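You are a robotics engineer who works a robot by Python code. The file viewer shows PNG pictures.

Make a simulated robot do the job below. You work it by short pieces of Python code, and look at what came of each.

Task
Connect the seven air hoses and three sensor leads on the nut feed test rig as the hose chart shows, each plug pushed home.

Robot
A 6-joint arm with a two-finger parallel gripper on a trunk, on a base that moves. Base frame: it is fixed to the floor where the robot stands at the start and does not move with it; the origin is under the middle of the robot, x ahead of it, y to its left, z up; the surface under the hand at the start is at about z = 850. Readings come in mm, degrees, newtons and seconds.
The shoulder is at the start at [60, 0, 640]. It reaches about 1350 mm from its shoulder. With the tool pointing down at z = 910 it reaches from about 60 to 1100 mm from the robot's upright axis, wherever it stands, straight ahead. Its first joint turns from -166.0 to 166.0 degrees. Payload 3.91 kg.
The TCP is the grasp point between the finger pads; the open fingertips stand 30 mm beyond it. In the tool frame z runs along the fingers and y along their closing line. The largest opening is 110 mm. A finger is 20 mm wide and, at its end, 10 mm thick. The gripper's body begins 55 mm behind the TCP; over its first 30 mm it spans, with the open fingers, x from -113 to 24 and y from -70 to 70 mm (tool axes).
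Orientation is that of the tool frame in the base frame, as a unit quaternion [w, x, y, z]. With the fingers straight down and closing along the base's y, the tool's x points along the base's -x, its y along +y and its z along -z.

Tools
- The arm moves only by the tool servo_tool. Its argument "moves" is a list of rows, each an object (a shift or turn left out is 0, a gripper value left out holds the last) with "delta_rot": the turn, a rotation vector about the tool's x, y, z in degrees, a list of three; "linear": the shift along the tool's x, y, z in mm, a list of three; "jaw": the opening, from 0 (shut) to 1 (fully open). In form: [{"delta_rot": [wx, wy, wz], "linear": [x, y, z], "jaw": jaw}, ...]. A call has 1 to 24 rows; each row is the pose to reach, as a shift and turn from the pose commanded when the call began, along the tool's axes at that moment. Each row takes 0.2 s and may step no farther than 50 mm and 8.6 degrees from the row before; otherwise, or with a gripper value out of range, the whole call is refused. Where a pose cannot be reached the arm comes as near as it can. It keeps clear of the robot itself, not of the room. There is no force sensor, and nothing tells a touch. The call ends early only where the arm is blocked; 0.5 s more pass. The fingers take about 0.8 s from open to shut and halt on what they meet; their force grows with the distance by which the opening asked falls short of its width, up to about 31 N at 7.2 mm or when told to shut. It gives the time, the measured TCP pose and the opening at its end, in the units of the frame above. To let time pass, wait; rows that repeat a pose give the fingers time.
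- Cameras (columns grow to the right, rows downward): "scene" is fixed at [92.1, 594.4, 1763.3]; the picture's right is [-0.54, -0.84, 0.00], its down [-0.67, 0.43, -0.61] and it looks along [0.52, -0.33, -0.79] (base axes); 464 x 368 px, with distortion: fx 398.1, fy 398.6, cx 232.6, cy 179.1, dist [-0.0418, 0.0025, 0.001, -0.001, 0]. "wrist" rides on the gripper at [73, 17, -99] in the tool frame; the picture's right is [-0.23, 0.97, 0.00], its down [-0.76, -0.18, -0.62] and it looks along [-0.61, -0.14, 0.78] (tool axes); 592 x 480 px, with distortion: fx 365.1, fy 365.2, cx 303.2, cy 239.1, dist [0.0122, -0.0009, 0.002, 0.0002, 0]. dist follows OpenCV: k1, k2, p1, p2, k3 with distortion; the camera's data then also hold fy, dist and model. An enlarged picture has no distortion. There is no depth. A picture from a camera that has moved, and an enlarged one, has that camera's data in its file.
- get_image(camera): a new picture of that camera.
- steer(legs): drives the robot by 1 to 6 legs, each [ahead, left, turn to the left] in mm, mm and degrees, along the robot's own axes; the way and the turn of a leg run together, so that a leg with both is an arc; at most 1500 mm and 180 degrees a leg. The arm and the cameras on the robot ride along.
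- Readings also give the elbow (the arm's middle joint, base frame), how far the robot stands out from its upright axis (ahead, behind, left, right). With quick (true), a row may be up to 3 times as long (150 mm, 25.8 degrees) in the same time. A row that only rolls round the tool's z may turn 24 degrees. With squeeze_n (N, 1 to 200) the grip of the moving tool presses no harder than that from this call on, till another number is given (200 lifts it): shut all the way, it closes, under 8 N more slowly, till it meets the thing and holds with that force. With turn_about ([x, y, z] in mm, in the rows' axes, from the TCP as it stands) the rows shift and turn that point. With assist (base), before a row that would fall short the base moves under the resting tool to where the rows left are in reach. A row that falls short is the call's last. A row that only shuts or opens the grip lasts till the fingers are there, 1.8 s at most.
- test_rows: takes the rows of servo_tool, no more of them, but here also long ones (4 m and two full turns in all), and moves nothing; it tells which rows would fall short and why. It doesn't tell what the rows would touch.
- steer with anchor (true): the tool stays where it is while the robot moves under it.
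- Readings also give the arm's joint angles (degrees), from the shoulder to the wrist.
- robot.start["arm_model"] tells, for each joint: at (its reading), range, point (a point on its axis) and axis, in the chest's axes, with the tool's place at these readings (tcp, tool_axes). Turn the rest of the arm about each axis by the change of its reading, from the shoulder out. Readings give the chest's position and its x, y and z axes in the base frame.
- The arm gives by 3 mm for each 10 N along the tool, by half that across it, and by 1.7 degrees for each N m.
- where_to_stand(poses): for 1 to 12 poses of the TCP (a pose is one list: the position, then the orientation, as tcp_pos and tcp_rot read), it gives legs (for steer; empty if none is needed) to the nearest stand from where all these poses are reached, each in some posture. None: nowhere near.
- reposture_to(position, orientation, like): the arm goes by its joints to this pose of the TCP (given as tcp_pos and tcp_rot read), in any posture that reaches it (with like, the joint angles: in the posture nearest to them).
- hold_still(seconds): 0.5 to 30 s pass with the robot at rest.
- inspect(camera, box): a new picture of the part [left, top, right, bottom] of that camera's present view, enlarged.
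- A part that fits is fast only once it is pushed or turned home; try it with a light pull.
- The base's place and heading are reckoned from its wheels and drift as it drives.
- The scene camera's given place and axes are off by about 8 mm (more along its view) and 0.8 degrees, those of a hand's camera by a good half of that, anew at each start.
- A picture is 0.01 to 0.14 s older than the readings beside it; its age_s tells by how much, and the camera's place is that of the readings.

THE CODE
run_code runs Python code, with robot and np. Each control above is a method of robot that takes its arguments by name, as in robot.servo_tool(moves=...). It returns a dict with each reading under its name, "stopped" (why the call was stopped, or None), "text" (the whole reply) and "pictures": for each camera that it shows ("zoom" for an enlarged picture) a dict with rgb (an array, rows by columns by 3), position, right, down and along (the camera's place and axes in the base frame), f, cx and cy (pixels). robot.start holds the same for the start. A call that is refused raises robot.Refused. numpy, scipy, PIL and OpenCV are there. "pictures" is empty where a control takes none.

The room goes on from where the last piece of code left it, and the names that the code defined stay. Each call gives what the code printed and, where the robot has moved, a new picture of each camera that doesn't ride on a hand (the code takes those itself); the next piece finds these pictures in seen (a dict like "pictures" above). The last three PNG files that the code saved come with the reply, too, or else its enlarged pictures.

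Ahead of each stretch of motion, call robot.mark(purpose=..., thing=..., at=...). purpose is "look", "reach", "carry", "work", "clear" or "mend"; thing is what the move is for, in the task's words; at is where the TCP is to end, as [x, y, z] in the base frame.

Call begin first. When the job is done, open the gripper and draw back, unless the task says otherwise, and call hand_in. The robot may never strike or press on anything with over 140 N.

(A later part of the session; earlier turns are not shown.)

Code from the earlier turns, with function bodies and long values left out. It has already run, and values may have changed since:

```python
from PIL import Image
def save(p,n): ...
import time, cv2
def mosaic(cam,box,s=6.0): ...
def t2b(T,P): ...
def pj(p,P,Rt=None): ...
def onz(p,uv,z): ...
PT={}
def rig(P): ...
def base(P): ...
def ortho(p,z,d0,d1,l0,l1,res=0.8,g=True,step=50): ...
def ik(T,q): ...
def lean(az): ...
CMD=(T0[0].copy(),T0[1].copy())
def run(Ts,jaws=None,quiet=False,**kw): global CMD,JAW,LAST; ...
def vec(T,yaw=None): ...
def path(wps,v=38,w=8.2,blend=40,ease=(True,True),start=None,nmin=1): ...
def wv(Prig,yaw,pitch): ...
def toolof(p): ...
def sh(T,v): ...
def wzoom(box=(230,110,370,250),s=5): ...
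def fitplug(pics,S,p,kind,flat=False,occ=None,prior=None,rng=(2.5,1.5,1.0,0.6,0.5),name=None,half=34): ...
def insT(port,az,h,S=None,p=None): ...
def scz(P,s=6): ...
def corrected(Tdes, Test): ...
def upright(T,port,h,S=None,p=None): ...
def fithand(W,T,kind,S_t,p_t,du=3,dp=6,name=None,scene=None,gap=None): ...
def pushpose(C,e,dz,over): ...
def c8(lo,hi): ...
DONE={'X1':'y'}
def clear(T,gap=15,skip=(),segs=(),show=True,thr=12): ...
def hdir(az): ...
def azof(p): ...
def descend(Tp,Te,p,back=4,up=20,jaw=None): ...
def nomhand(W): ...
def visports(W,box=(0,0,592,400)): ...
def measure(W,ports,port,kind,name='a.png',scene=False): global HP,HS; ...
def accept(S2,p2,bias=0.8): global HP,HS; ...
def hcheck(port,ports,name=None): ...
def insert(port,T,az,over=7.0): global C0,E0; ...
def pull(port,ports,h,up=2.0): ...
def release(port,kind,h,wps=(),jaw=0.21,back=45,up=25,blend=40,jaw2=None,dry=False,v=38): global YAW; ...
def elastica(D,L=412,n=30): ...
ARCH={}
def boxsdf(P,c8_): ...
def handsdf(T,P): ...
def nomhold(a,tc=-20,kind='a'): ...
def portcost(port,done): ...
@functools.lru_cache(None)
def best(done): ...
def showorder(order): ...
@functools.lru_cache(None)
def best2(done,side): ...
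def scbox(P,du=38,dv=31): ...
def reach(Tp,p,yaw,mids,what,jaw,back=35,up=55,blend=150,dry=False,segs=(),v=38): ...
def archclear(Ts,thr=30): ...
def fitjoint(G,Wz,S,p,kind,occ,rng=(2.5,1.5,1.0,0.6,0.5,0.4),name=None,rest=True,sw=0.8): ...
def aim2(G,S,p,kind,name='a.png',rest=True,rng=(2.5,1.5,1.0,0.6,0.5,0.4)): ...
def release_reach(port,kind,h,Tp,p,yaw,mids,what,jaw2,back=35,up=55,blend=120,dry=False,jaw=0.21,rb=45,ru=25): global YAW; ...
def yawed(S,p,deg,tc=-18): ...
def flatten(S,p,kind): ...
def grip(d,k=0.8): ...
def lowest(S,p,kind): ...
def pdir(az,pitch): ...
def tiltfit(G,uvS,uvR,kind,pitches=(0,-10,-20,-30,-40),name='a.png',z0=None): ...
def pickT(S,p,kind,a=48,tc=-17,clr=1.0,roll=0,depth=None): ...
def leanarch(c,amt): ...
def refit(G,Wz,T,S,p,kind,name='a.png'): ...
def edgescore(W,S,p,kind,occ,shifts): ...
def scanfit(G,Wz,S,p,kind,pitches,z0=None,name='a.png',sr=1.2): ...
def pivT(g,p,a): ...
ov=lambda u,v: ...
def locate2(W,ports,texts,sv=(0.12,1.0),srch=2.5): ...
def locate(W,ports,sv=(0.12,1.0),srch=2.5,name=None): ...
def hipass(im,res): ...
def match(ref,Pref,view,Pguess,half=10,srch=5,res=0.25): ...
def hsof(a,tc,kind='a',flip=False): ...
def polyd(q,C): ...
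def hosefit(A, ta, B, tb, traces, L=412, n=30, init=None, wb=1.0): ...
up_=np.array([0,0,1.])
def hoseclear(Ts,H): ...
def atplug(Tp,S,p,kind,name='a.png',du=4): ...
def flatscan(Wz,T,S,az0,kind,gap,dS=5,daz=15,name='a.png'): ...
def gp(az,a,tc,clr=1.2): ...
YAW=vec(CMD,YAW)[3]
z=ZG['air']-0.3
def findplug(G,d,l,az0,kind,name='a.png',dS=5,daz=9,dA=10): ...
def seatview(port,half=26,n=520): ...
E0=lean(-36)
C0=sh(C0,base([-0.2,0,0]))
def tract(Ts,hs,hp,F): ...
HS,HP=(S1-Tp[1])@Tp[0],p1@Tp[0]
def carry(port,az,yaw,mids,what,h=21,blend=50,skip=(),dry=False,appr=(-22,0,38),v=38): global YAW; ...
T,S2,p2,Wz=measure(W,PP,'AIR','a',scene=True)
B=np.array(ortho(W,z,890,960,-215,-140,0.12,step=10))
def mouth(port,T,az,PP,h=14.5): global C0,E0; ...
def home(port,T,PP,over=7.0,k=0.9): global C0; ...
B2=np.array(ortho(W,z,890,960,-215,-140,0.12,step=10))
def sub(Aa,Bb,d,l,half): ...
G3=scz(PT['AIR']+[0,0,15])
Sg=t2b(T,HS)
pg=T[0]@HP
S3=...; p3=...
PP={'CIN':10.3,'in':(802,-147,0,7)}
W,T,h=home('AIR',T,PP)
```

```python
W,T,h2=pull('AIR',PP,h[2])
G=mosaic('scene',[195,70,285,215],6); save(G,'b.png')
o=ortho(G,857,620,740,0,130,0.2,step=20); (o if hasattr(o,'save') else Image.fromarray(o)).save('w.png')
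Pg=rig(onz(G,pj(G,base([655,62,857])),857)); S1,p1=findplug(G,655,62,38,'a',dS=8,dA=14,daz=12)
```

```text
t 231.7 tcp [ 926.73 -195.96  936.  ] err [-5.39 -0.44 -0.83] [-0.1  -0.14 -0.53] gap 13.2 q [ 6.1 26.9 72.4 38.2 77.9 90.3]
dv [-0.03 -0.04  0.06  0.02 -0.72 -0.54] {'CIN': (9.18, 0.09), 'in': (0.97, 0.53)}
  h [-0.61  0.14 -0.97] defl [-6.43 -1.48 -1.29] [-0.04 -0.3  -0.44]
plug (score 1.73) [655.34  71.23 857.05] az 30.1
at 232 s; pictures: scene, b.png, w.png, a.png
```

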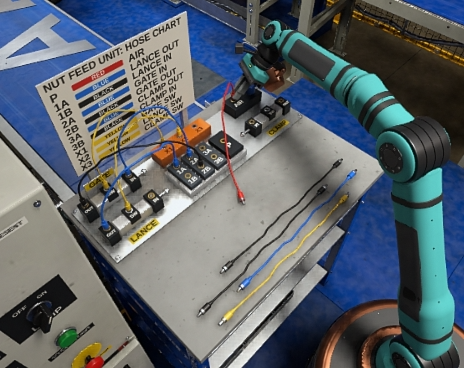

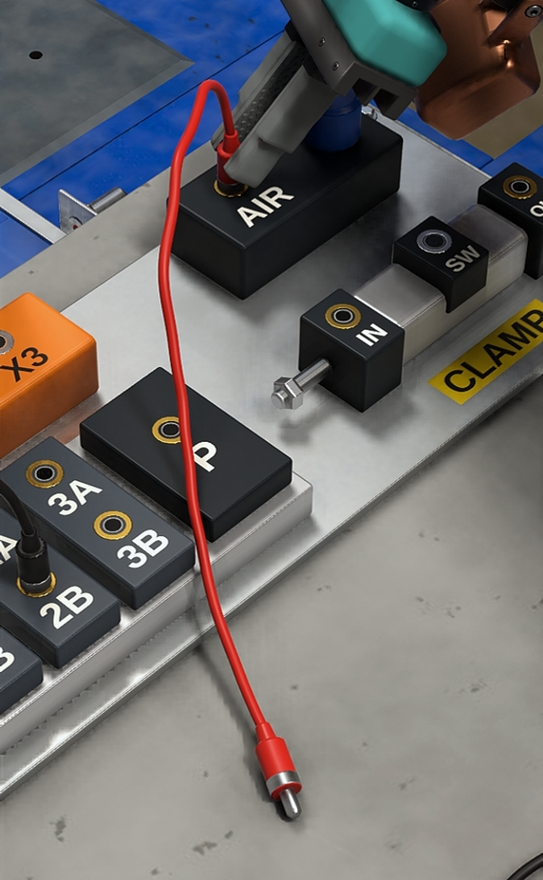

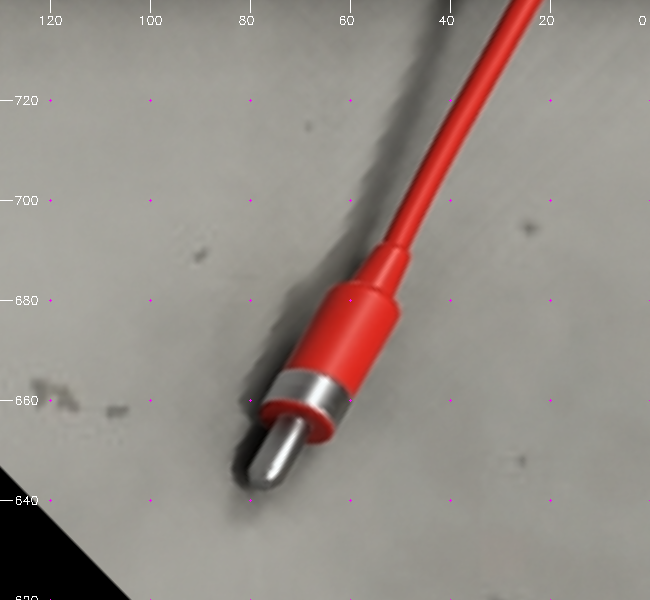

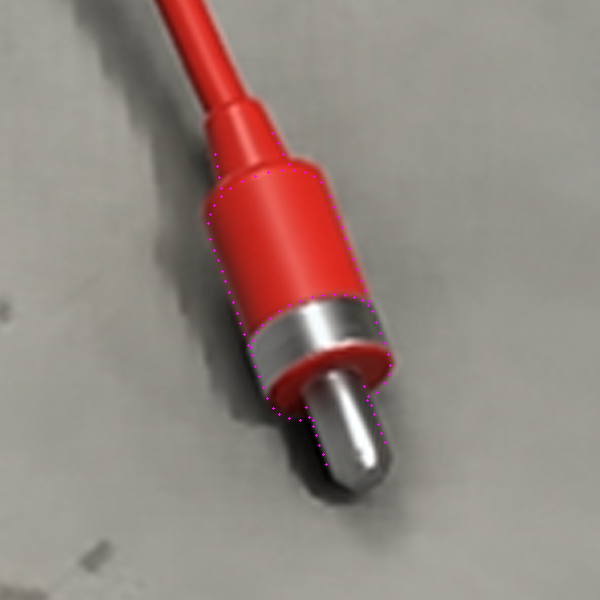

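```python
S1,p1=scanfit(G,None,S1,p1,'a',[0,-4,-8,-12]) if False else (S1,p1)
H=hosefit(PT['AIR']+[0,0,36],up_,S1-36*p1+[0,0,3],-p1,[(G,[(225,100),(207,86),(185,140),(170,220),(166,290),(180,380),(190,470),(200,550),(222,630),(245,690)])]); print(rig(H).round()[::3].tolist())
AG=36; g=S1-20*p1
for dz in (-8,0,5,10):
    ph=hdir(azof(p1)+dz); Tt=pickT(g+20*ph,ph,'a',a=AG,tc=-21); print(dz,handsdf(Tt,H[:-4]).min().round(),end=' '); clear(Tt,23,thr=25)
ph=hdir(azof(p1)+9); Tp=pickT(g+20*ph,ph,'a',a=AG,tc=-21)
mids=[wv([760,-235,1050],-60,15),wv([640,-110,1060],50,0),wv([645,30,1010],135,-22)]
release_reach('AIR','a',h2[2],Tp,ph,150,mids,'',0.21,back=5,up=55,dry=True)
pre=vec(Tp,150); pre[2]+=55; Ts,V=path(mids+[pre],start=wv([910,-220,1000],-103,36),blend=120); hoseclear(Ts[1:],H)
```

```text
cost 49.5
[[935.0, -180.0, 934.0], [931.0, -165.0, 971.0], [915.0, -133.0, 989.0], [893.0, -98.0, 984.0], [869.0, -68.0, 969.0], [843.0, -43.0, 949.0], [814.0, -22.0, 928.0], [787.0, -1.0, 906.0], [757.0, 20.0, 885.0], [724.0, 37.0, 868.0], [686.0, 53.0, 860.0]]
-8 -4.0 {('fing', 'table'): 0.6, ('cam', 'Pblk'): 8.1, ('cam', 'valves'): 18.8, ('body', 'valves'): 21.1}
0 10.0 {('fing', 'table'): 0.6, ('cam', 'Pblk'): 8.1, ('body', 'valves'): 18.6}
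5 22.0 {('fing', 'table'): 0.6, ('cam', 'Pblk'): 8.1, ('body', 'valves'): 17.8}
10 33.0 {('fing', 'table'): 0.6, ('cam', 'Pblk'): 8.2, ('body', 'valves'): 17.4}
36 rows {('fing', 'knob'): (14.9, 0)} joint margin [151.  82.  51. 126.  12.  30.] min|J5| 80.0 max step [1. 3. 3. 4. 6. 8.]
arches {}
[[ 929. -202.  951. -103.   -1.   38.]
 [ 868. -225. 1012.  -89.   -0.   30.]
 [ 792. -229. 1038.  -67.   -0.   20.]
 [ 743. -215. 1051.  -43.   -0.   13.]
 [ 715. -189. 1054.  -19.    0.    9.]
 [ 689. -161. 1056.    5.    0.    6.]
 [ 663. -133. 1058.   30.    0.    3.]
 [ 645. -102. 1055.   54.    0.   -1.]
 [ 642.  -65. 1044.   78.    0.   -7.]
 [ 643.  -25. 1030.  101.    0.  -13.]
 [ 647.   13. 1013.  125.    0.  -20.]
 [ 671.   43.  964.  147.    0.  -31.]]
own hose 47 row 33
at 232 s; pictures: none, as the robot has not moved
```

```python
release_reach('AIR','a',h2[2],Tp,ph,150,mids,'free plug of the red hose (for P)',0.21,back=5,up=55)
Wf=mosaic('wrist',[0,0,592,480],2)
Image.fromarray(seatview('AIR')).save('b.png')
Te,S1,p1,Wz=aim2(G,S1,p1,'a',rest=True); save(Wf,'w.png')
```

```text
36 rows {('fing', 'knob'): (14.9, 0)} joint margin [151.  82.  51. 126.  12.  30.] min|J5| 80.0 max step [1. 3. 3. 4. 6. 8.]
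arches {}
t 241.5 tcp [686.38  50.38 935.5 ] err [-1.14 -1.02  0.6 ] [ 0.17 -0.11 -0.71] gap 23.0 q [ -12.9   12.7   93.    22.4  102.4 -141.9]
plug [655.36  71.2  857.08] az 27.8 pitch -8.2 cam shift [-0.19 -0.4  -0.86] off [-2.52 -0.53  0.05]
at 242 s; pictures: scene, b.png, a.png, w.png
```

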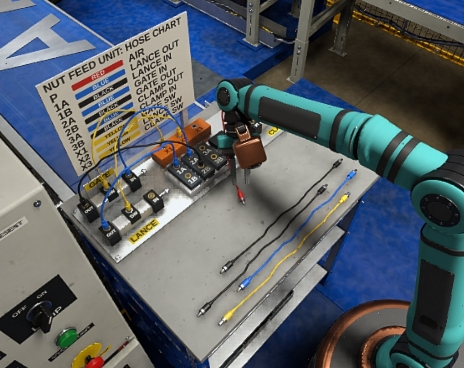

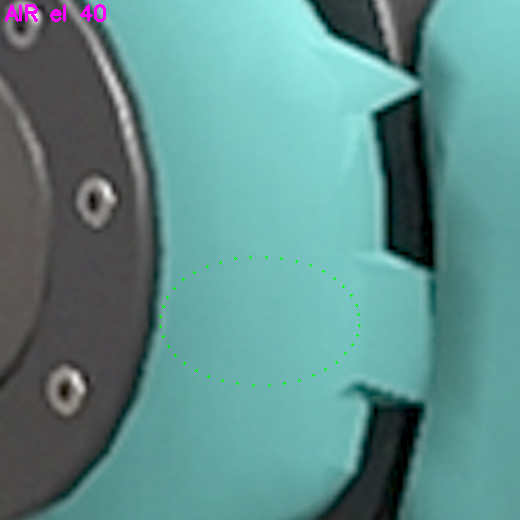

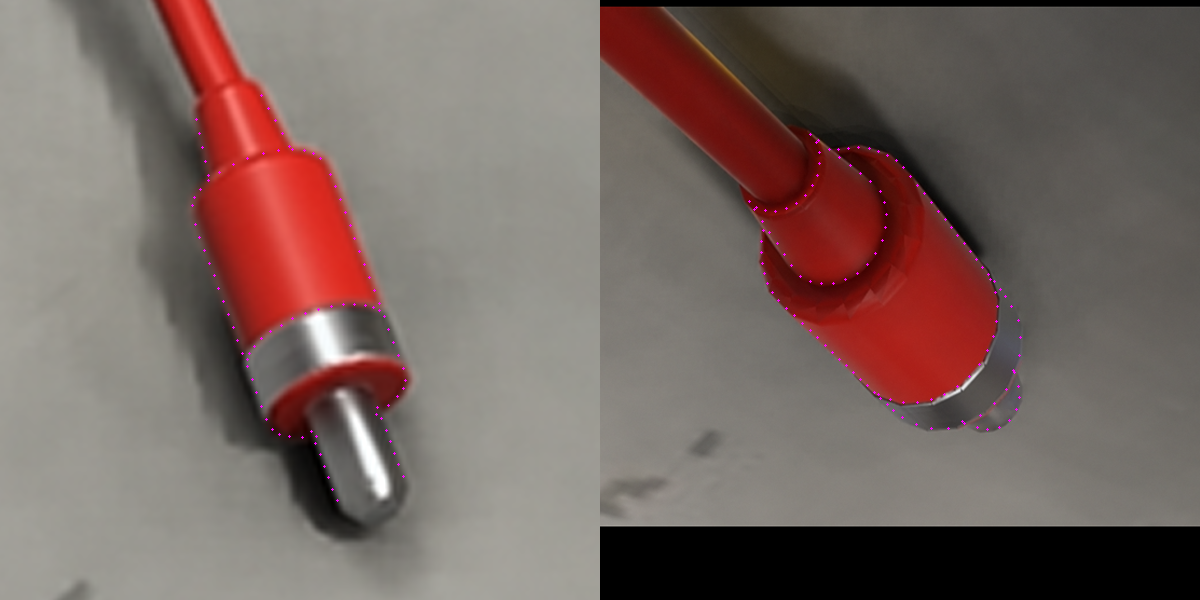

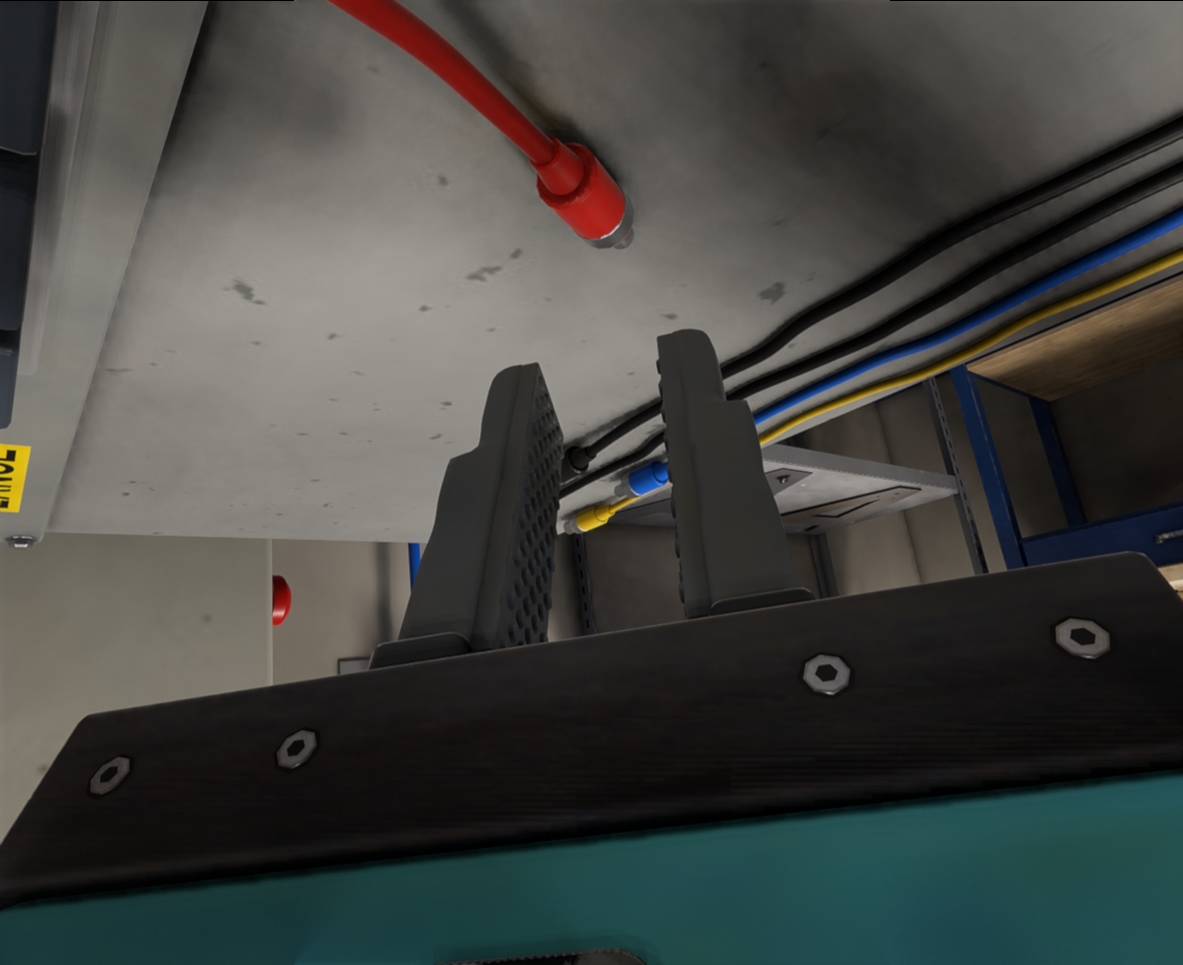

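```python
Wf['dv']=Wz['dv']
H=hosefit(PT['AIR']+[0,0,36],up_,S1-36*p1,-p1,[(G,[(225,100),(207,86),(185,140),(170,220),(166,290),(180,380),(190,470),(200,550),(222,630),(245,690)]),(Wf,[(500,110),(430,45),(360,3)])],init=H)
g=S1-20*p1
for dz in (3,6,9):
    ph=pdir(azof(p1)+dz,-8.2); Tt=pickT(g+20*ph,ph,'a',a=43,tc=-21,depth=6.8); print(dz,rig(ph),handsdf(Tt,H[:-4]).min().round(),end=' '); clear(Tt,23,thr=25)
ph=pdir(azof(p1)+6,-8.2); Tp=pickT(g+20*ph,ph,'a',a=43,tc=-21,depth=6.8); HS,HP=(g+20*ph-Tp[1])@Tp[0],ph@Tp[0]; print(vec(Tp,150)[3:],HP)
assert ph[2]<0
descend(Tp,Te,ph,back=0); d=atplug(Tp,S1,p1,'a')
```

```text
cost 45.9
3 [-0.85  0.51 -0.14] 13.0 {('fing', 'table'): 3.3, ('cam', 'Pblk'): 13.5, ('body', 'valves'): 21.4}
6 [-0.82  0.55 -0.14] 20.0 {('fing', 'table'): 3.3, ('cam', 'Pblk'): 13.5, ('body', 'valves'): 21.0}
9 [-0.79  0.59 -0.14] 27.0 {('fing', 'table'): 3.3, ('cam', 'Pblk'): 13.5, ('body', 'valves'): 20.7}
[160.    0.  -34.8] [-0.73  0.    0.68]
t 242.8 tcp [682.5   57.21 883.5 ] err [-1.91  0.77 -0.15] [ 0.16 -0.23 -0.56] gap 23.0 q [ -14.4   13.9   96.5   19.    98.6 -147.7]
score 2.64 plug is off by (side, up) 0.62 -1.43 dir [-0.32  0.26 -0.39]
at 243 s; pictures: scene, a.png
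```

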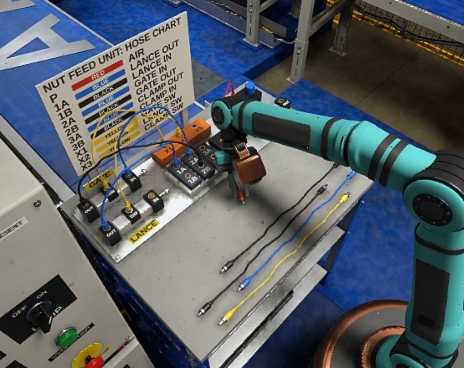

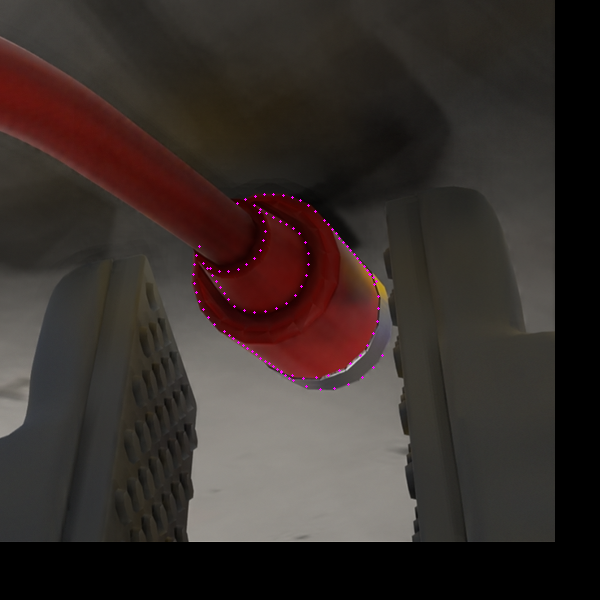

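```python
grip(d)
Wz=wzoom(); T=nomhand(Wz); S2,p2=fithand(Wz,T,'a',HS,HP,name='a.png',dp=4.5); accept(S2,p2,0.5)
c=vec(CMD,YAW)
mids=[c+[0,0,60,3,0,10],wv([690,25,985],176,15),wv([750,-15,990],183,40)]
Ts=carry('P',11,183,mids,'red hose plug',dry=True,blend=60,appr=(-18,0,36))
```

```text
t 243.5 tcp [682.84  56.92 883.  ] err [-1.51  1.04  0.5 ] [ 0.21 -0.13 -0.56] gap 13.4 q [ -14.4   14.    96.5   18.9   98.6 -147.7]
grid a 40.8 u 0.60 y 0.0 score 2.49 (alt a 43.8: 1.93) -> a 41.2 S [-9.9  -0.05 39.18] side -0.1
15 rows {} joint margin [145.  82.  39. 140.  16.  14.] min|J5| 24.0 max step [1. 2. 2. 4. 9. 3.]
arches {}
[[684.  56. 901. 162.   0. -32.]
 [685.  50. 950. 166.   0. -17.]
 [688.  38. 967. 171.   0.  -2.]
 [694.  25. 981. 175.   0.  13.]
 [723.   3. 988. 180.   0.  29.]
 [775. -18. 988. 183.   0.  43.]
 [809. -23. 965. 183.   0.  48.]]
{('fing', 'Pblk'): 4.5}
arches {}
at 244 s; pictures: scene, a.png
```

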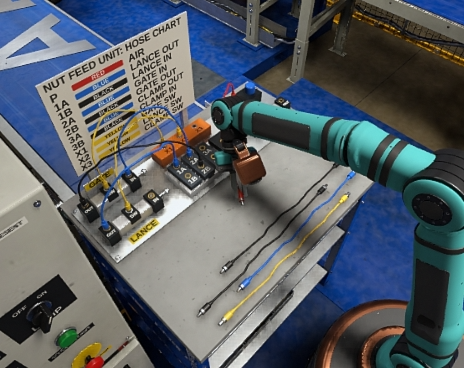

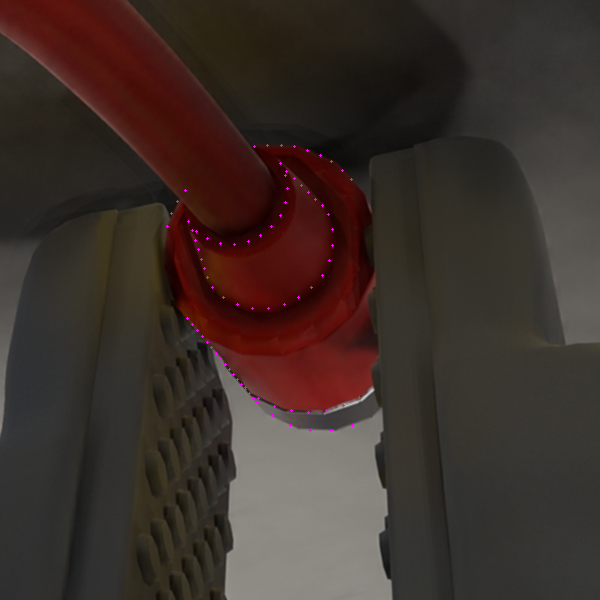

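```python
W,PP=carry('P',12,182,mids,'red hose plug',blend=60,appr=(-18,0,36))
Gf2=mosaic('scene',[150,40,330,220],4); save(Gf2,'w.png')
```

```text
15 rows {} joint margin [145.  82.  39. 138.  16.  14.] min|J5| 25.0 max step [1. 2. 2. 5. 9. 4.]
arches {}
t 247.0 tcp [806.37 -23.98 953.7 ] err [-2.55 -1.55  2.45] [-0.16 -0.07 -0.4 ] gap 13.4 q [ -16.2    1.7  107.8  -26.8   25.3 -145.7]
{'X3': 10.3, '3A': 10.3, 'CIN': 10.3}
at 247 s; pictures: scene, b.png, w.png
```

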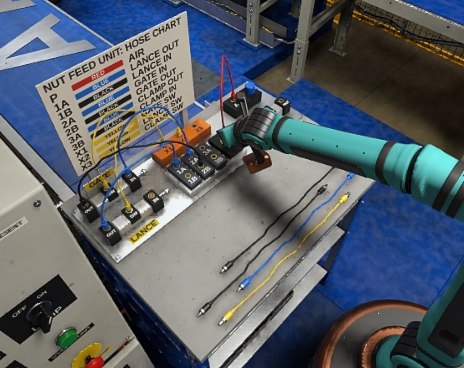

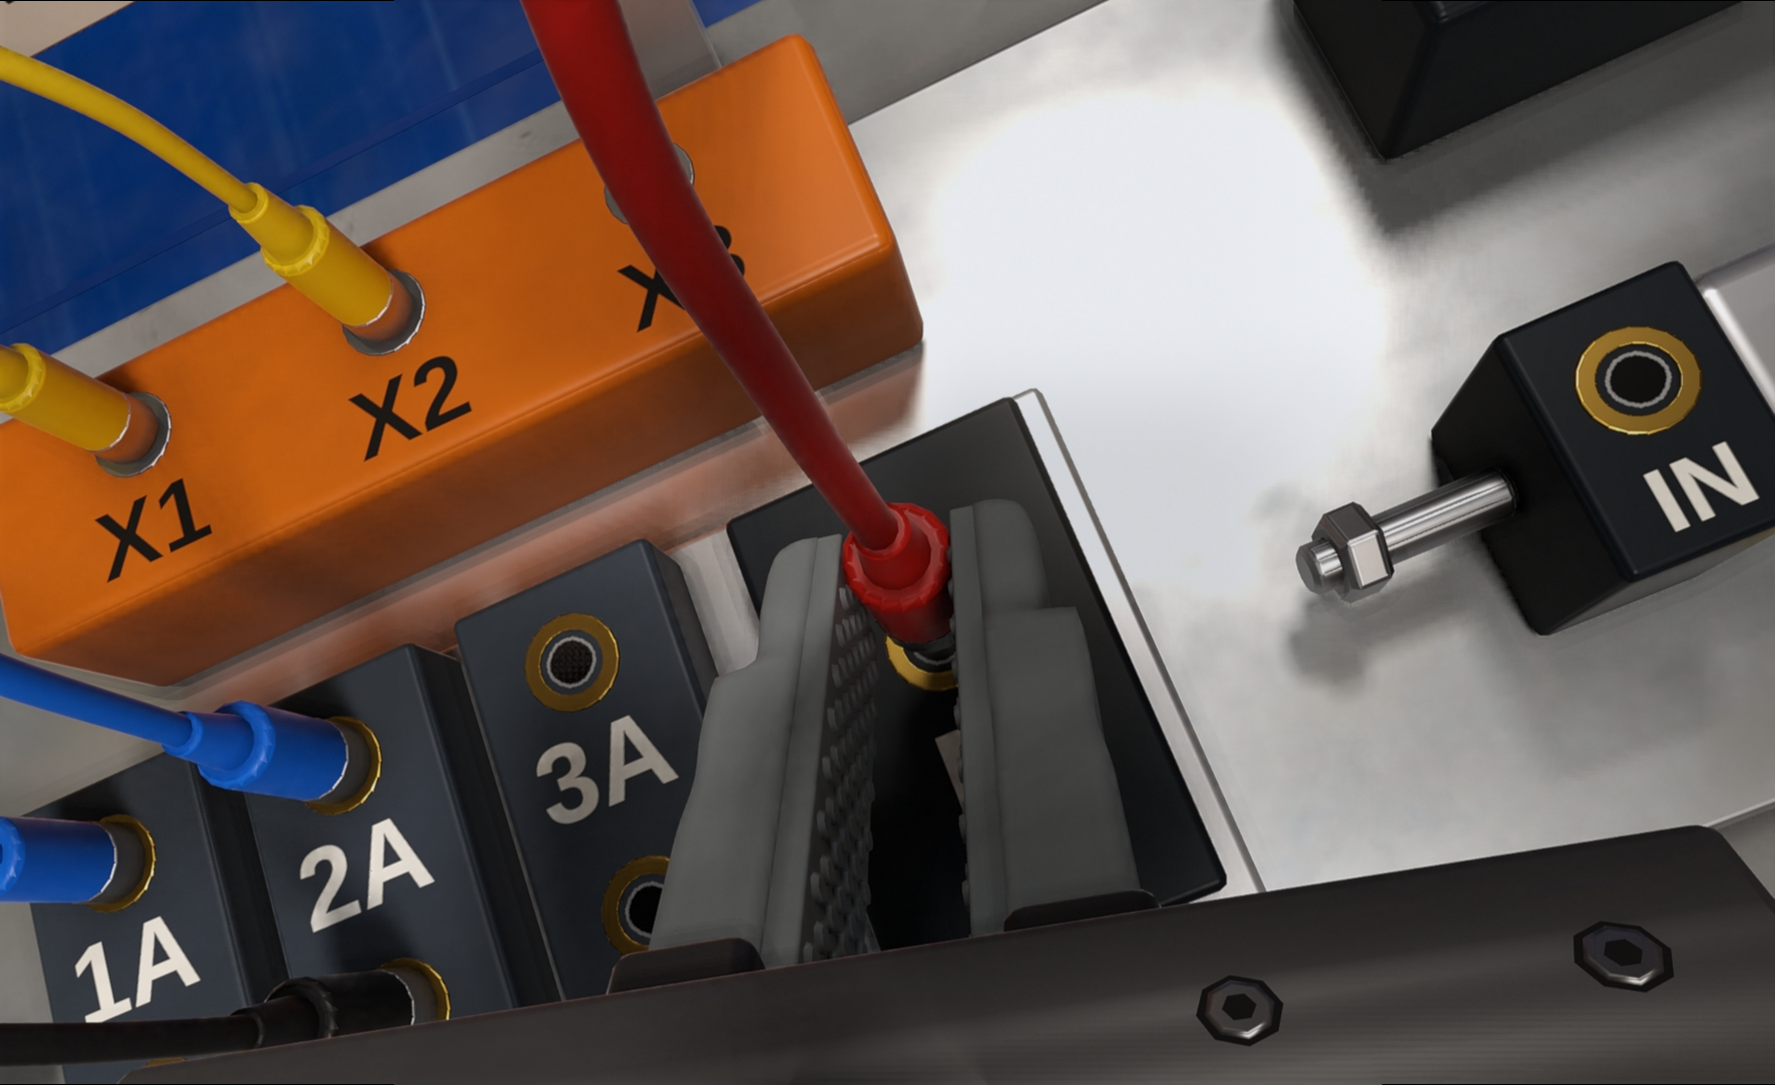

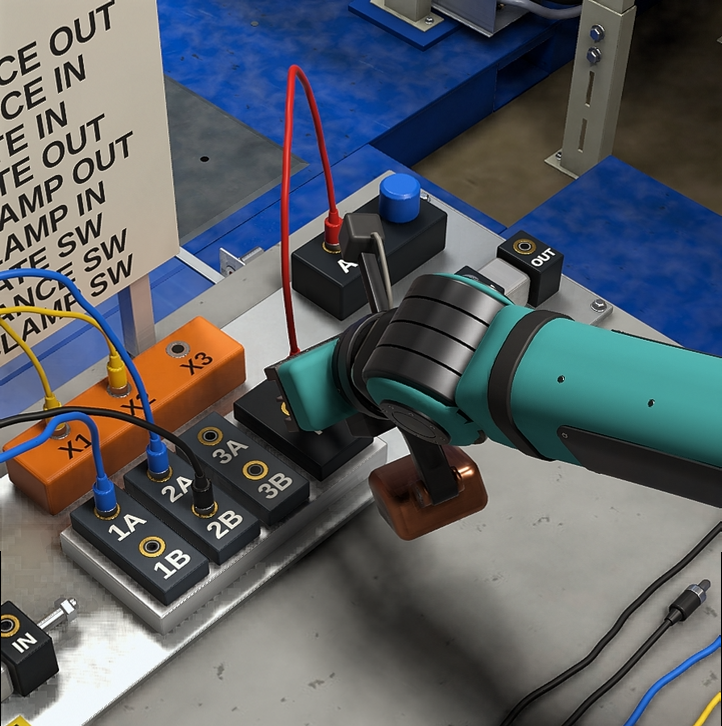

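```python
PP={'3A':10.3,'CIN':10.3,'x2':(915,52,0,10),'a2':(832,87,0,11),'a3':(832,39,0,10)}
T,S2,p2,Wz=measure(W,PP,'P','a')
```

```text
dv [ 0.   -0.07 -0.05  1.18  0.38  0.44] {'3A': (6.01, 0.15), 'CIN': (7.2, 0.0), 'x2': (1.0, 0.14), 'a2': (0.98, 0.13), 'a3': (0.99, 0.32)}
off [-4.34 -0.85  2.89] [-0.38 -0.2  -0.34] nominal a 41.7 [-9.9  -0.05 39.18]
grid a 40.9 u 0.10 y 0.0 score 2.59 (alt a 37.9: 2.24) -> a 41.1 S [-9.62  0.06 38.73] side -0.1
tip rel port: nominal [-1.42 -1.28 10.99] fit [-1.7  -1.31 11.51] tilt [-0.35 -0.16]
at 247 s; pictures: a.png
```

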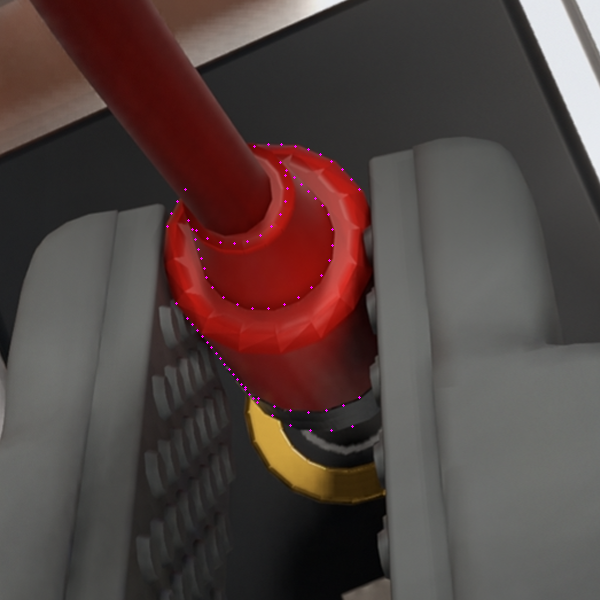

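```python
accept(np.array([-9.75,0.0,38.9]),p2,bias=0.6)
W,T,h=mouth('P',T,12,PP)
tip=rig(t2b(T,HS+12*HP)-PT['P'])
if np.hypot(*tip[:2])<1.8 and 0<tip[2]<5 and np.abs(W['dv'][3:]).max()<2.5: W,T,h=home('P',T,PP)
```

```text
{('fing', 'Pblk'): 4.2}
t 247.9 tcp [807.77 -22.47 944.8 ] err [-2.85 -1.05  2.23] [-0.04 -0.14 -0.31] gap 13.4 q [ -16.2    2.1  108.3  -26.8   24.5 -145.1]
dv [-0.   -0.07 -0.05  0.68 -0.52  0.36] {'3A': (5.36, 0.11), 'CIN': (6.84, 0.0), 'x2': (0.99, 0.19), 'a2': (0.98, 0.07), 'a3': (0.99, 0.38)}
  h [ 0.1   0.18 13.66] defl [-4.29 -0.68  2.02] [-0.31 -0.28 -0.41]
tip [0.12 0.2  1.66]
t 249.6 tcp [806.1  -21.75 930.8 ] err [-6.33  0.2   8.95] [-0.16 -1.08 -0.32] gap 13.4 q [ -16.2    2.5  109.6  -29.5   22.4 -142.4]
dv [-0.07 -0.05 -0.04  0.65 -0.44  0.41] {'3A': (6.77, 0.15), 'CIN': (13.95, 0.01), 'x2': (1.0, 0.14), 'a2': (0.98, 0.13), 'a3': (0.99, 0.32)}
  h [-0.52  0.04  0.77] defl [-7.17 -0.33  9.54] [-0.29 -1.13 -0.27]
at 250 s; pictures: scene, w.png
```

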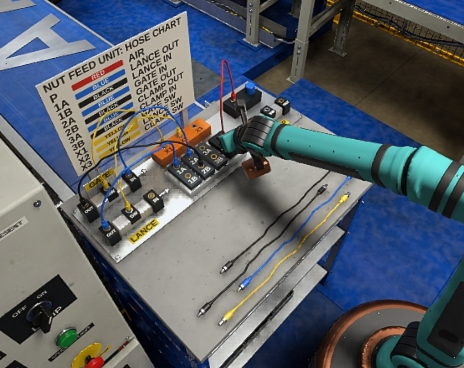

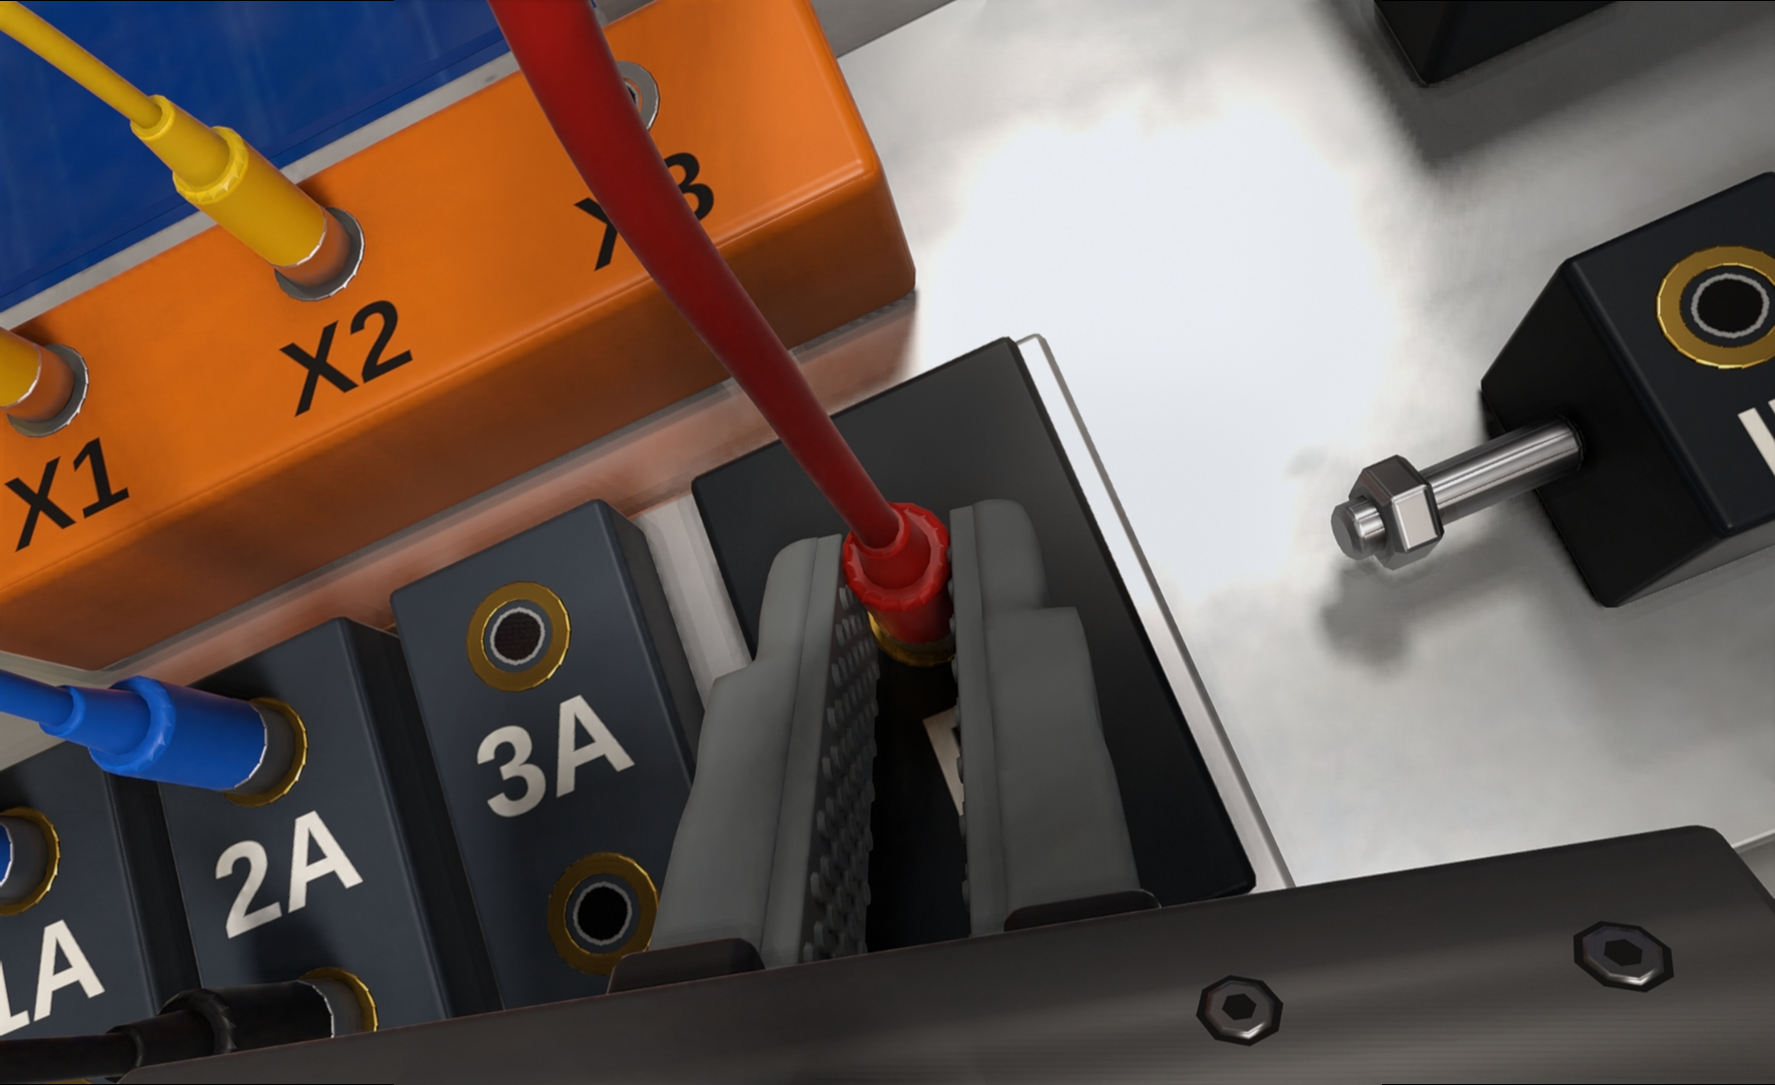

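```python
PP={'3A':10.3,'3B':10.3,'x2':(915,52,0,10),'a2':(832,87,0,11),'a3':(832,39,0,10)}
W,T,h2=pull('P',PP,h[2])
Gf2=mosaic('scene',[50,40,290,270],4); save(Gf2,'w.png')
G=mosaic('scene',[180,230,280,330],6); o=ortho(G,855,440,600,150,400,0.25,step=20); (o if hasattr(o,'save') else Image.fromarray(o)).save('b.png')
S1,p1=findplug(G,547,252,90,'a')
```

```text
t 250.8 tcp [806.51 -21.75 931.1 ] err [-3.54 -0.31 -0.52] [-0.   -0.38 -0.31] gap 13.4 q [ -16.2    2.4  109.3  -28.4   23.3 -143.4]
dv [-0.05 -0.03  0.01 -0.39 -0.41 -0.87] {'3A': (5.92, 0.17), '3B': (4.92, 0.03), 'x2': (0.99, 0.11), 'a2': (0.98, 0.2), 'a3': (0.99, 0.35)}
  h [-0.61 -0.07  1.17] defl [-4.39 -0.9   0.5 ] [-0.27 -0.31 -0.4 ]
plug (score 1.95) [546.4  253.26 857.05] az 90.0
at 251 s; pictures: scene, w.png, b.png, a.png
```

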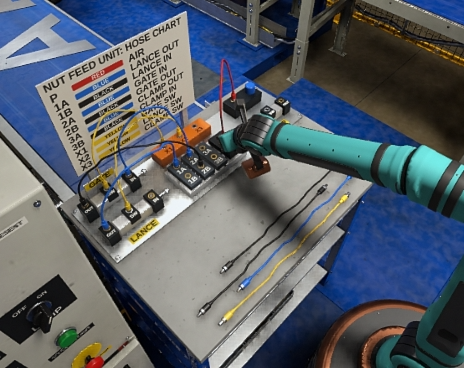

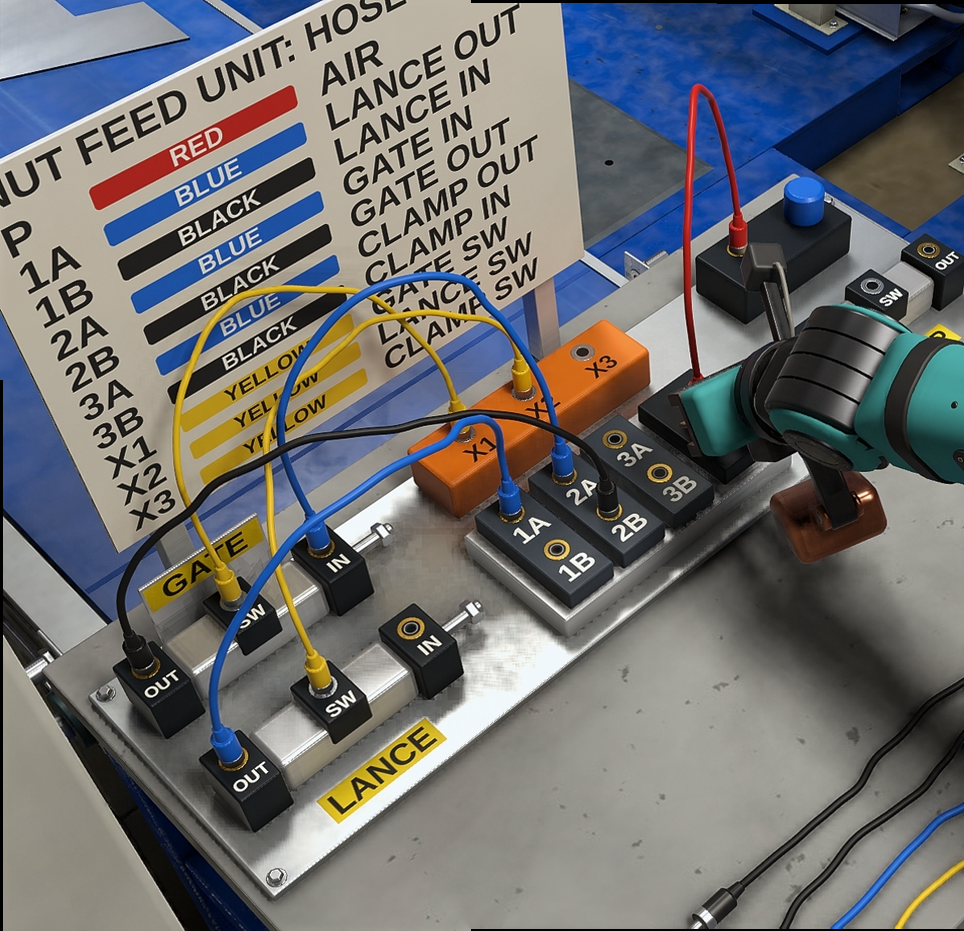

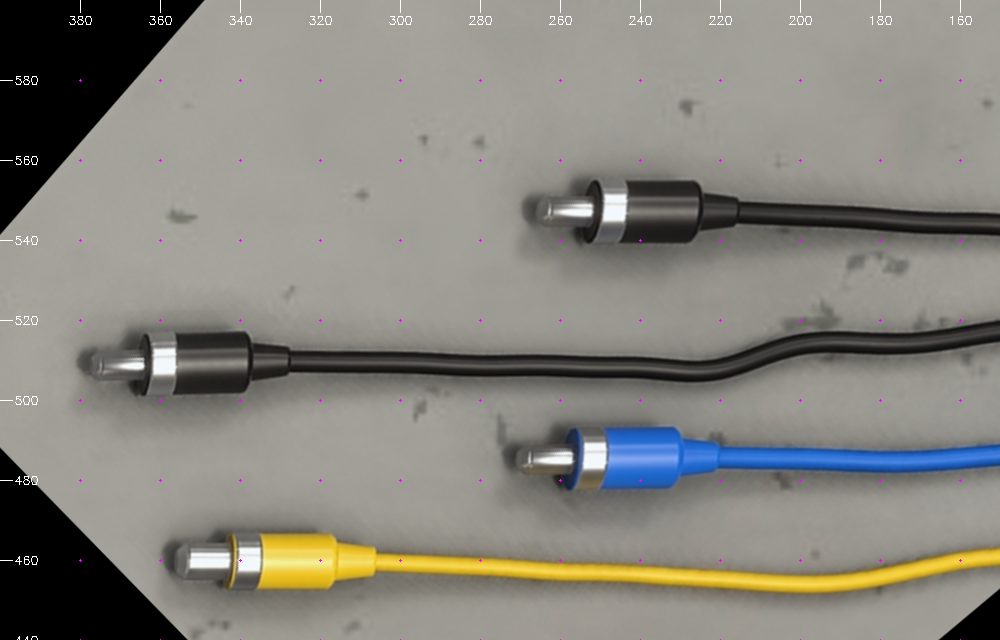

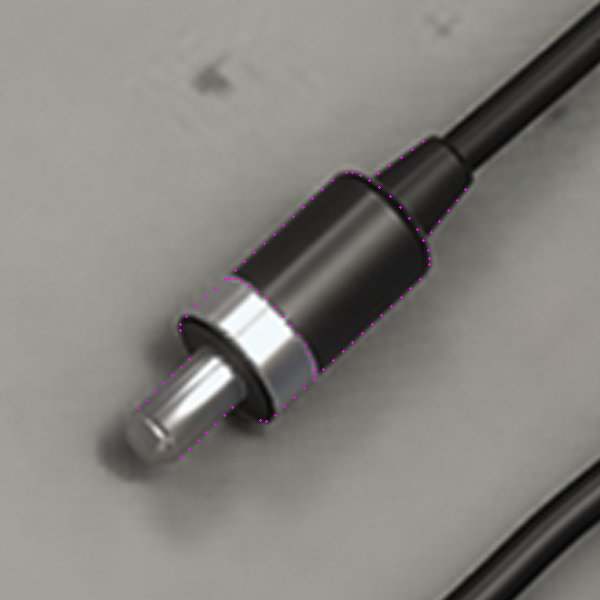

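```python
ARCH['1A']=hosefit(PT['1A']+[0,0,36],up_,PT['LOUT']+[0,0,36],up_,[(Gf2,[(505,455),(497,425),(478,418),(455,430),(420,455),(370,480),(320,518),(280,555),(245,600),(222,650),(215,700)])],init=ARCH['1A']); print(rig(ARCH['1A']).round()[::3].tolist())
ARCH['2B']=hosefit(PT['2B']+[0,0,36],up_,PT['GOUT']+[0,0,36],up_,[(Gf2,[(595,455),(570,428),(520,415),(480,411),(420,422),(350,431),(300,443),(250,466),(200,492),(160,528),(130,565),(122,605)])],init=ARCH['2B']); print(rig(ARCH['2B']).round()[::3].tolist())
ARCH['P']=hosefit(PT['P']+[0,0,36],up_,PT['AIR']+[0,0,36],up_,[(Gf2,[(690,330),(687,250),(690,170),(692,110),(698,88),(712,100),(725,145),(734,190)])]); print(rig(ARCH['P']).round()[::3].tolist())
AG,TC=46,-20.5; Tp=pickT(S1,p1,'a',a=AG,tc=TC); hs,hp=hsof(AG,TC)
DONE['P']='a'
for az in (-10,0,10,20): Tt=insT('LIN',az,0,hs,hp); print('LIN',az,ik(Tt,np.array([-30,10,100,-20,30,-140.])).round(),end=' '); clear(Tt,14,thr=12); archclear([Tt],40)
hs,hp=hsof(42,-21)
for az in (-20,-30,-40): Tt=insT('1B',az,0,hs,hp); print('1B',az,ik(Tt,np.array([-20,10,100,20,30,140.])).round(),end=' '); clear(Tt,14,thr=14); archclear([Tt],40)
for a in (52,54):
  hs,hp=hsof(a,-21,'y')
  for az in (10,15,20,25,30): Tt=insT('X3',az,0,hs,hp); print('X3',a,az,end=' '); clear(Tt,14,thr=14); archclear([Tt],40)
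del DONE['P']
mids=[wv([700,10,1020],165,25),wv([580,150,990],120,-25)]
release_reach('P','a',h2[2],Tp,p1,104,mids,'',0.21,back=25,up=50,dry=True)
```

```text
cost 38.2
[[851.0, 137.0, 934.0], [847.0, 138.0, 975.0], [837.0, 150.0, 1013.0], [824.0, 177.0, 1040.0], [814.0, 214.0, 1054.0], [813.0, 255.0, 1059.0], [815.0, 295.0, 1054.0], [819.0, 333.0, 1037.0], [822.0, 363.0, 1009.0], [822.0, 383.0, 974.0], [823.0, 393.0, 934.0]]
cost 55.3
[[804.0, 87.0, 934.0], [817.0, 96.0, 971.0], [838.0, 122.0, 996.0], [858.0, 156.0, 1008.0], [876.0, 193.0, 1013.0], [895.0, 230.0, 1018.0], [910.0, 268.0, 1017.0], [921.0, 308.0, 1011.0], [927.0, 347.0, 997.0], [928.0, 379.0, 972.0], [923.0, 393.0, 934.0]]
cost 119.1
[[828.0, -27.0, 934.0], [834.0, -27.0, 975.0], [844.0, -34.0, 1014.0], [861.0, -49.0, 1048.0], [876.0, -80.0, 1068.0], [890.0, -118.0, 1071.0], [924.0, -139.0, 1070.0], [955.0, -153.0, 1049.0], [960.0, -164.0, 1010.0], [946.0, -175.0, 973.0], [935.0, -180.0, 934.0]]
LIN -10 [ -35.    7.  103.  -17.   28. -156.] {('fing', 'lance'): 6.1}
arches {'1A': (14, 0)}
LIN 0 [ -38.    8.  102.  -31.   33. -135.] {('fing', 'lance'): 6.1}
arches {'1A': (15, 0)}
LIN 10 [ -40.    9.  100.  -40.   40. -120.] {('fing', 'lance'): 6.1}
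arches {'1A': (16, 0)}
LIN 20 [ -42.   11.   98.  -44.   48. -108.] {('fing', 'lance'): 6.1}
arches {'X2': (38, 0), '1A': (18, 0)}
1B -20 [-23.   2. 110.  22.  22. 152.] {('fing', 'valves'): 5.6}
arches {'2B': (21, 0)}
1B -30 [-20.   3. 109.  39.  28. 128.] {('fing', 'valves'): 5.6, ('fing', 'plug 2B'): 13.9}
arches {'1A': (37, 0), '2B': (17, 0)}
1B -40 [-18.   4. 108.  48.  36. 112.] {('fing', 'valves'): 5.6, ('fing', 'plug 2B'): 9.4}
arches {'1A': (33, 0), '2B': (12, 0)}
X3 52 10 {('copper', 'valves'): -0.8, ('copper', 'Pblk'): 3.0, ('copper', 'plug P'): 5.4, ('fing', 'X'): 8.2}
arches {'X2': (33, 0), 'P': (-6, 0), '2A': (25, 0)}
X3 52 15 {('copper', 'valves'): -0.8, ('copper', 'Pblk'): 5.3, ('fing', 'X'): 8.2, ('copper', 'plug P'): 10.3}
arches {'X2': (32, 0), 'P': (-8, 0), '2A': (18, 0), '2B': (40, 0)}
X3 52 20 {('copper', 'valves'): -0.8, ('copper', 'Pblk'): 7.6, ('fing', 'X'): 8.2}
arches {'X2': (28, 0), 'P': (-3, 0), '2A': (10, 0), '2B': (26, 0)}
X3 52 25 {('copper', 'valves'): -0.8, ('copper', 'plug 2B'): 7.3, ('fing', 'X'): 8.2, ('copper', 'Pblk'): 10.1}
arches {'X2': (24, 0), 'P': (5, 0), '2A': (8, 0), '2B': (12, 0)}
X3 52 30 {('copper', 'plug 2B'): -3.9, ('copper', 'valves'): -0.8, ('fing', 'X'): 8.2}
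arches {'X2': (19, 0), 'P': (12, 0), '2A': (13, 0), '2B': (-2, 0)}
X3 54 10 {('copper', 'valves'): 4.1, ('copper', 'plug P'): 4.9, ('copper', 'Pblk'): 7.8, ('fing', 'X'): 8.7}
arches {'X2': (33, 0), 'P': (-4, 0), '2A': (26, 0)}
X3 54 15 {('copper', 'valves'): 4.1, ('fing', 'X'): 8.7, ('copper', 'plug P'): 9.9, ('copper', 'Pblk'): 10.3}
arches {'X2': (32, 0), 'P': (-7, 0), '2A': (19, 0)}
X3 54 20 {('copper', 'valves'): 4.1, ('fing', 'X'): 8.7, ('copper', 'Pblk'): 12.6}
arches {'X2': (28, 0), 'P': (-2, 0), '2A': (12, 0), '2B': (27, 0)}
X3 54 25 {('copper', 'valves'): 4.1, ('copper', 'plug 2B'): 8.1, ('fing', 'X'): 8.7}
arches {'X2': (24, 0), 'P': (5, 0), '2A': (11, 0), '2B': (13, 0)}
X3 54 30 {('copper', 'plug 2B'): -2.5, ('copper', 'valves'): 4.1, ('fing', 'X'): 8.7}
arches {'X2': (19, 0), 'P': (12, 0), '2A': (16, 0), '2B': (-1, 0)}
18 rows {} joint margin [141.  77.  27. 115.  30.  24.] min|J5| 25.0 max step [ 1.  2.  4.  7. 10.  5.]
arches {}
[[ 801.  -20.  946.  182.   -0.   48.]
 [ 735.   -1. 1004.  172.   -0.   35.]
 [ 680.   35. 1013.  157.   -0.   16.]
 [ 636.   85. 1004.  141.    0.   -2.]
 [ 594.  134.  990.  125.    0.  -20.]
 [ 560.  178.  950.  110.    0.  -39.]]
at 251 s; pictures: none, as the robot has not moved
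```

```python
release_reach('P','a',h2[2],Tp,p1,104,mids,'left plug of a black hose (for LANCE IN)',0.21,back=25,up=50)
Image.fromarray(np.hstack([seatview(k) for k in ('P','AIR','2B')])).save('b.png')
Te,S1,p1,Wz=aim2(G,S1,p1,'a',rest=True)
Gf2=mosaic('scene',[50,40,290,270],4); save(Gf2,'w.png')
```

```text
18 rows {} joint margin [141.  77.  27. 115.  30.  24.] min|J5| 25.0 max step [ 1.  2.  4.  7. 10.  5.]
arches {}
t 257.2 tcp [548.77 196.23 927.9 ] err [-0.43  3.1   0.12] [-0.2   0.01 -0.71] gap 23.3 q [ -21.3   -7.8  119.7   49.4   69.1 -100.9]
plug [546.4  253.29 857.07] az 90.1 pitch -0.2 cam shift [ 0.54 -0.15 -0.34] off [-1.16  1.49  0.51]
at 257 s; pictures: scene, b.png, a.png, w.png
```

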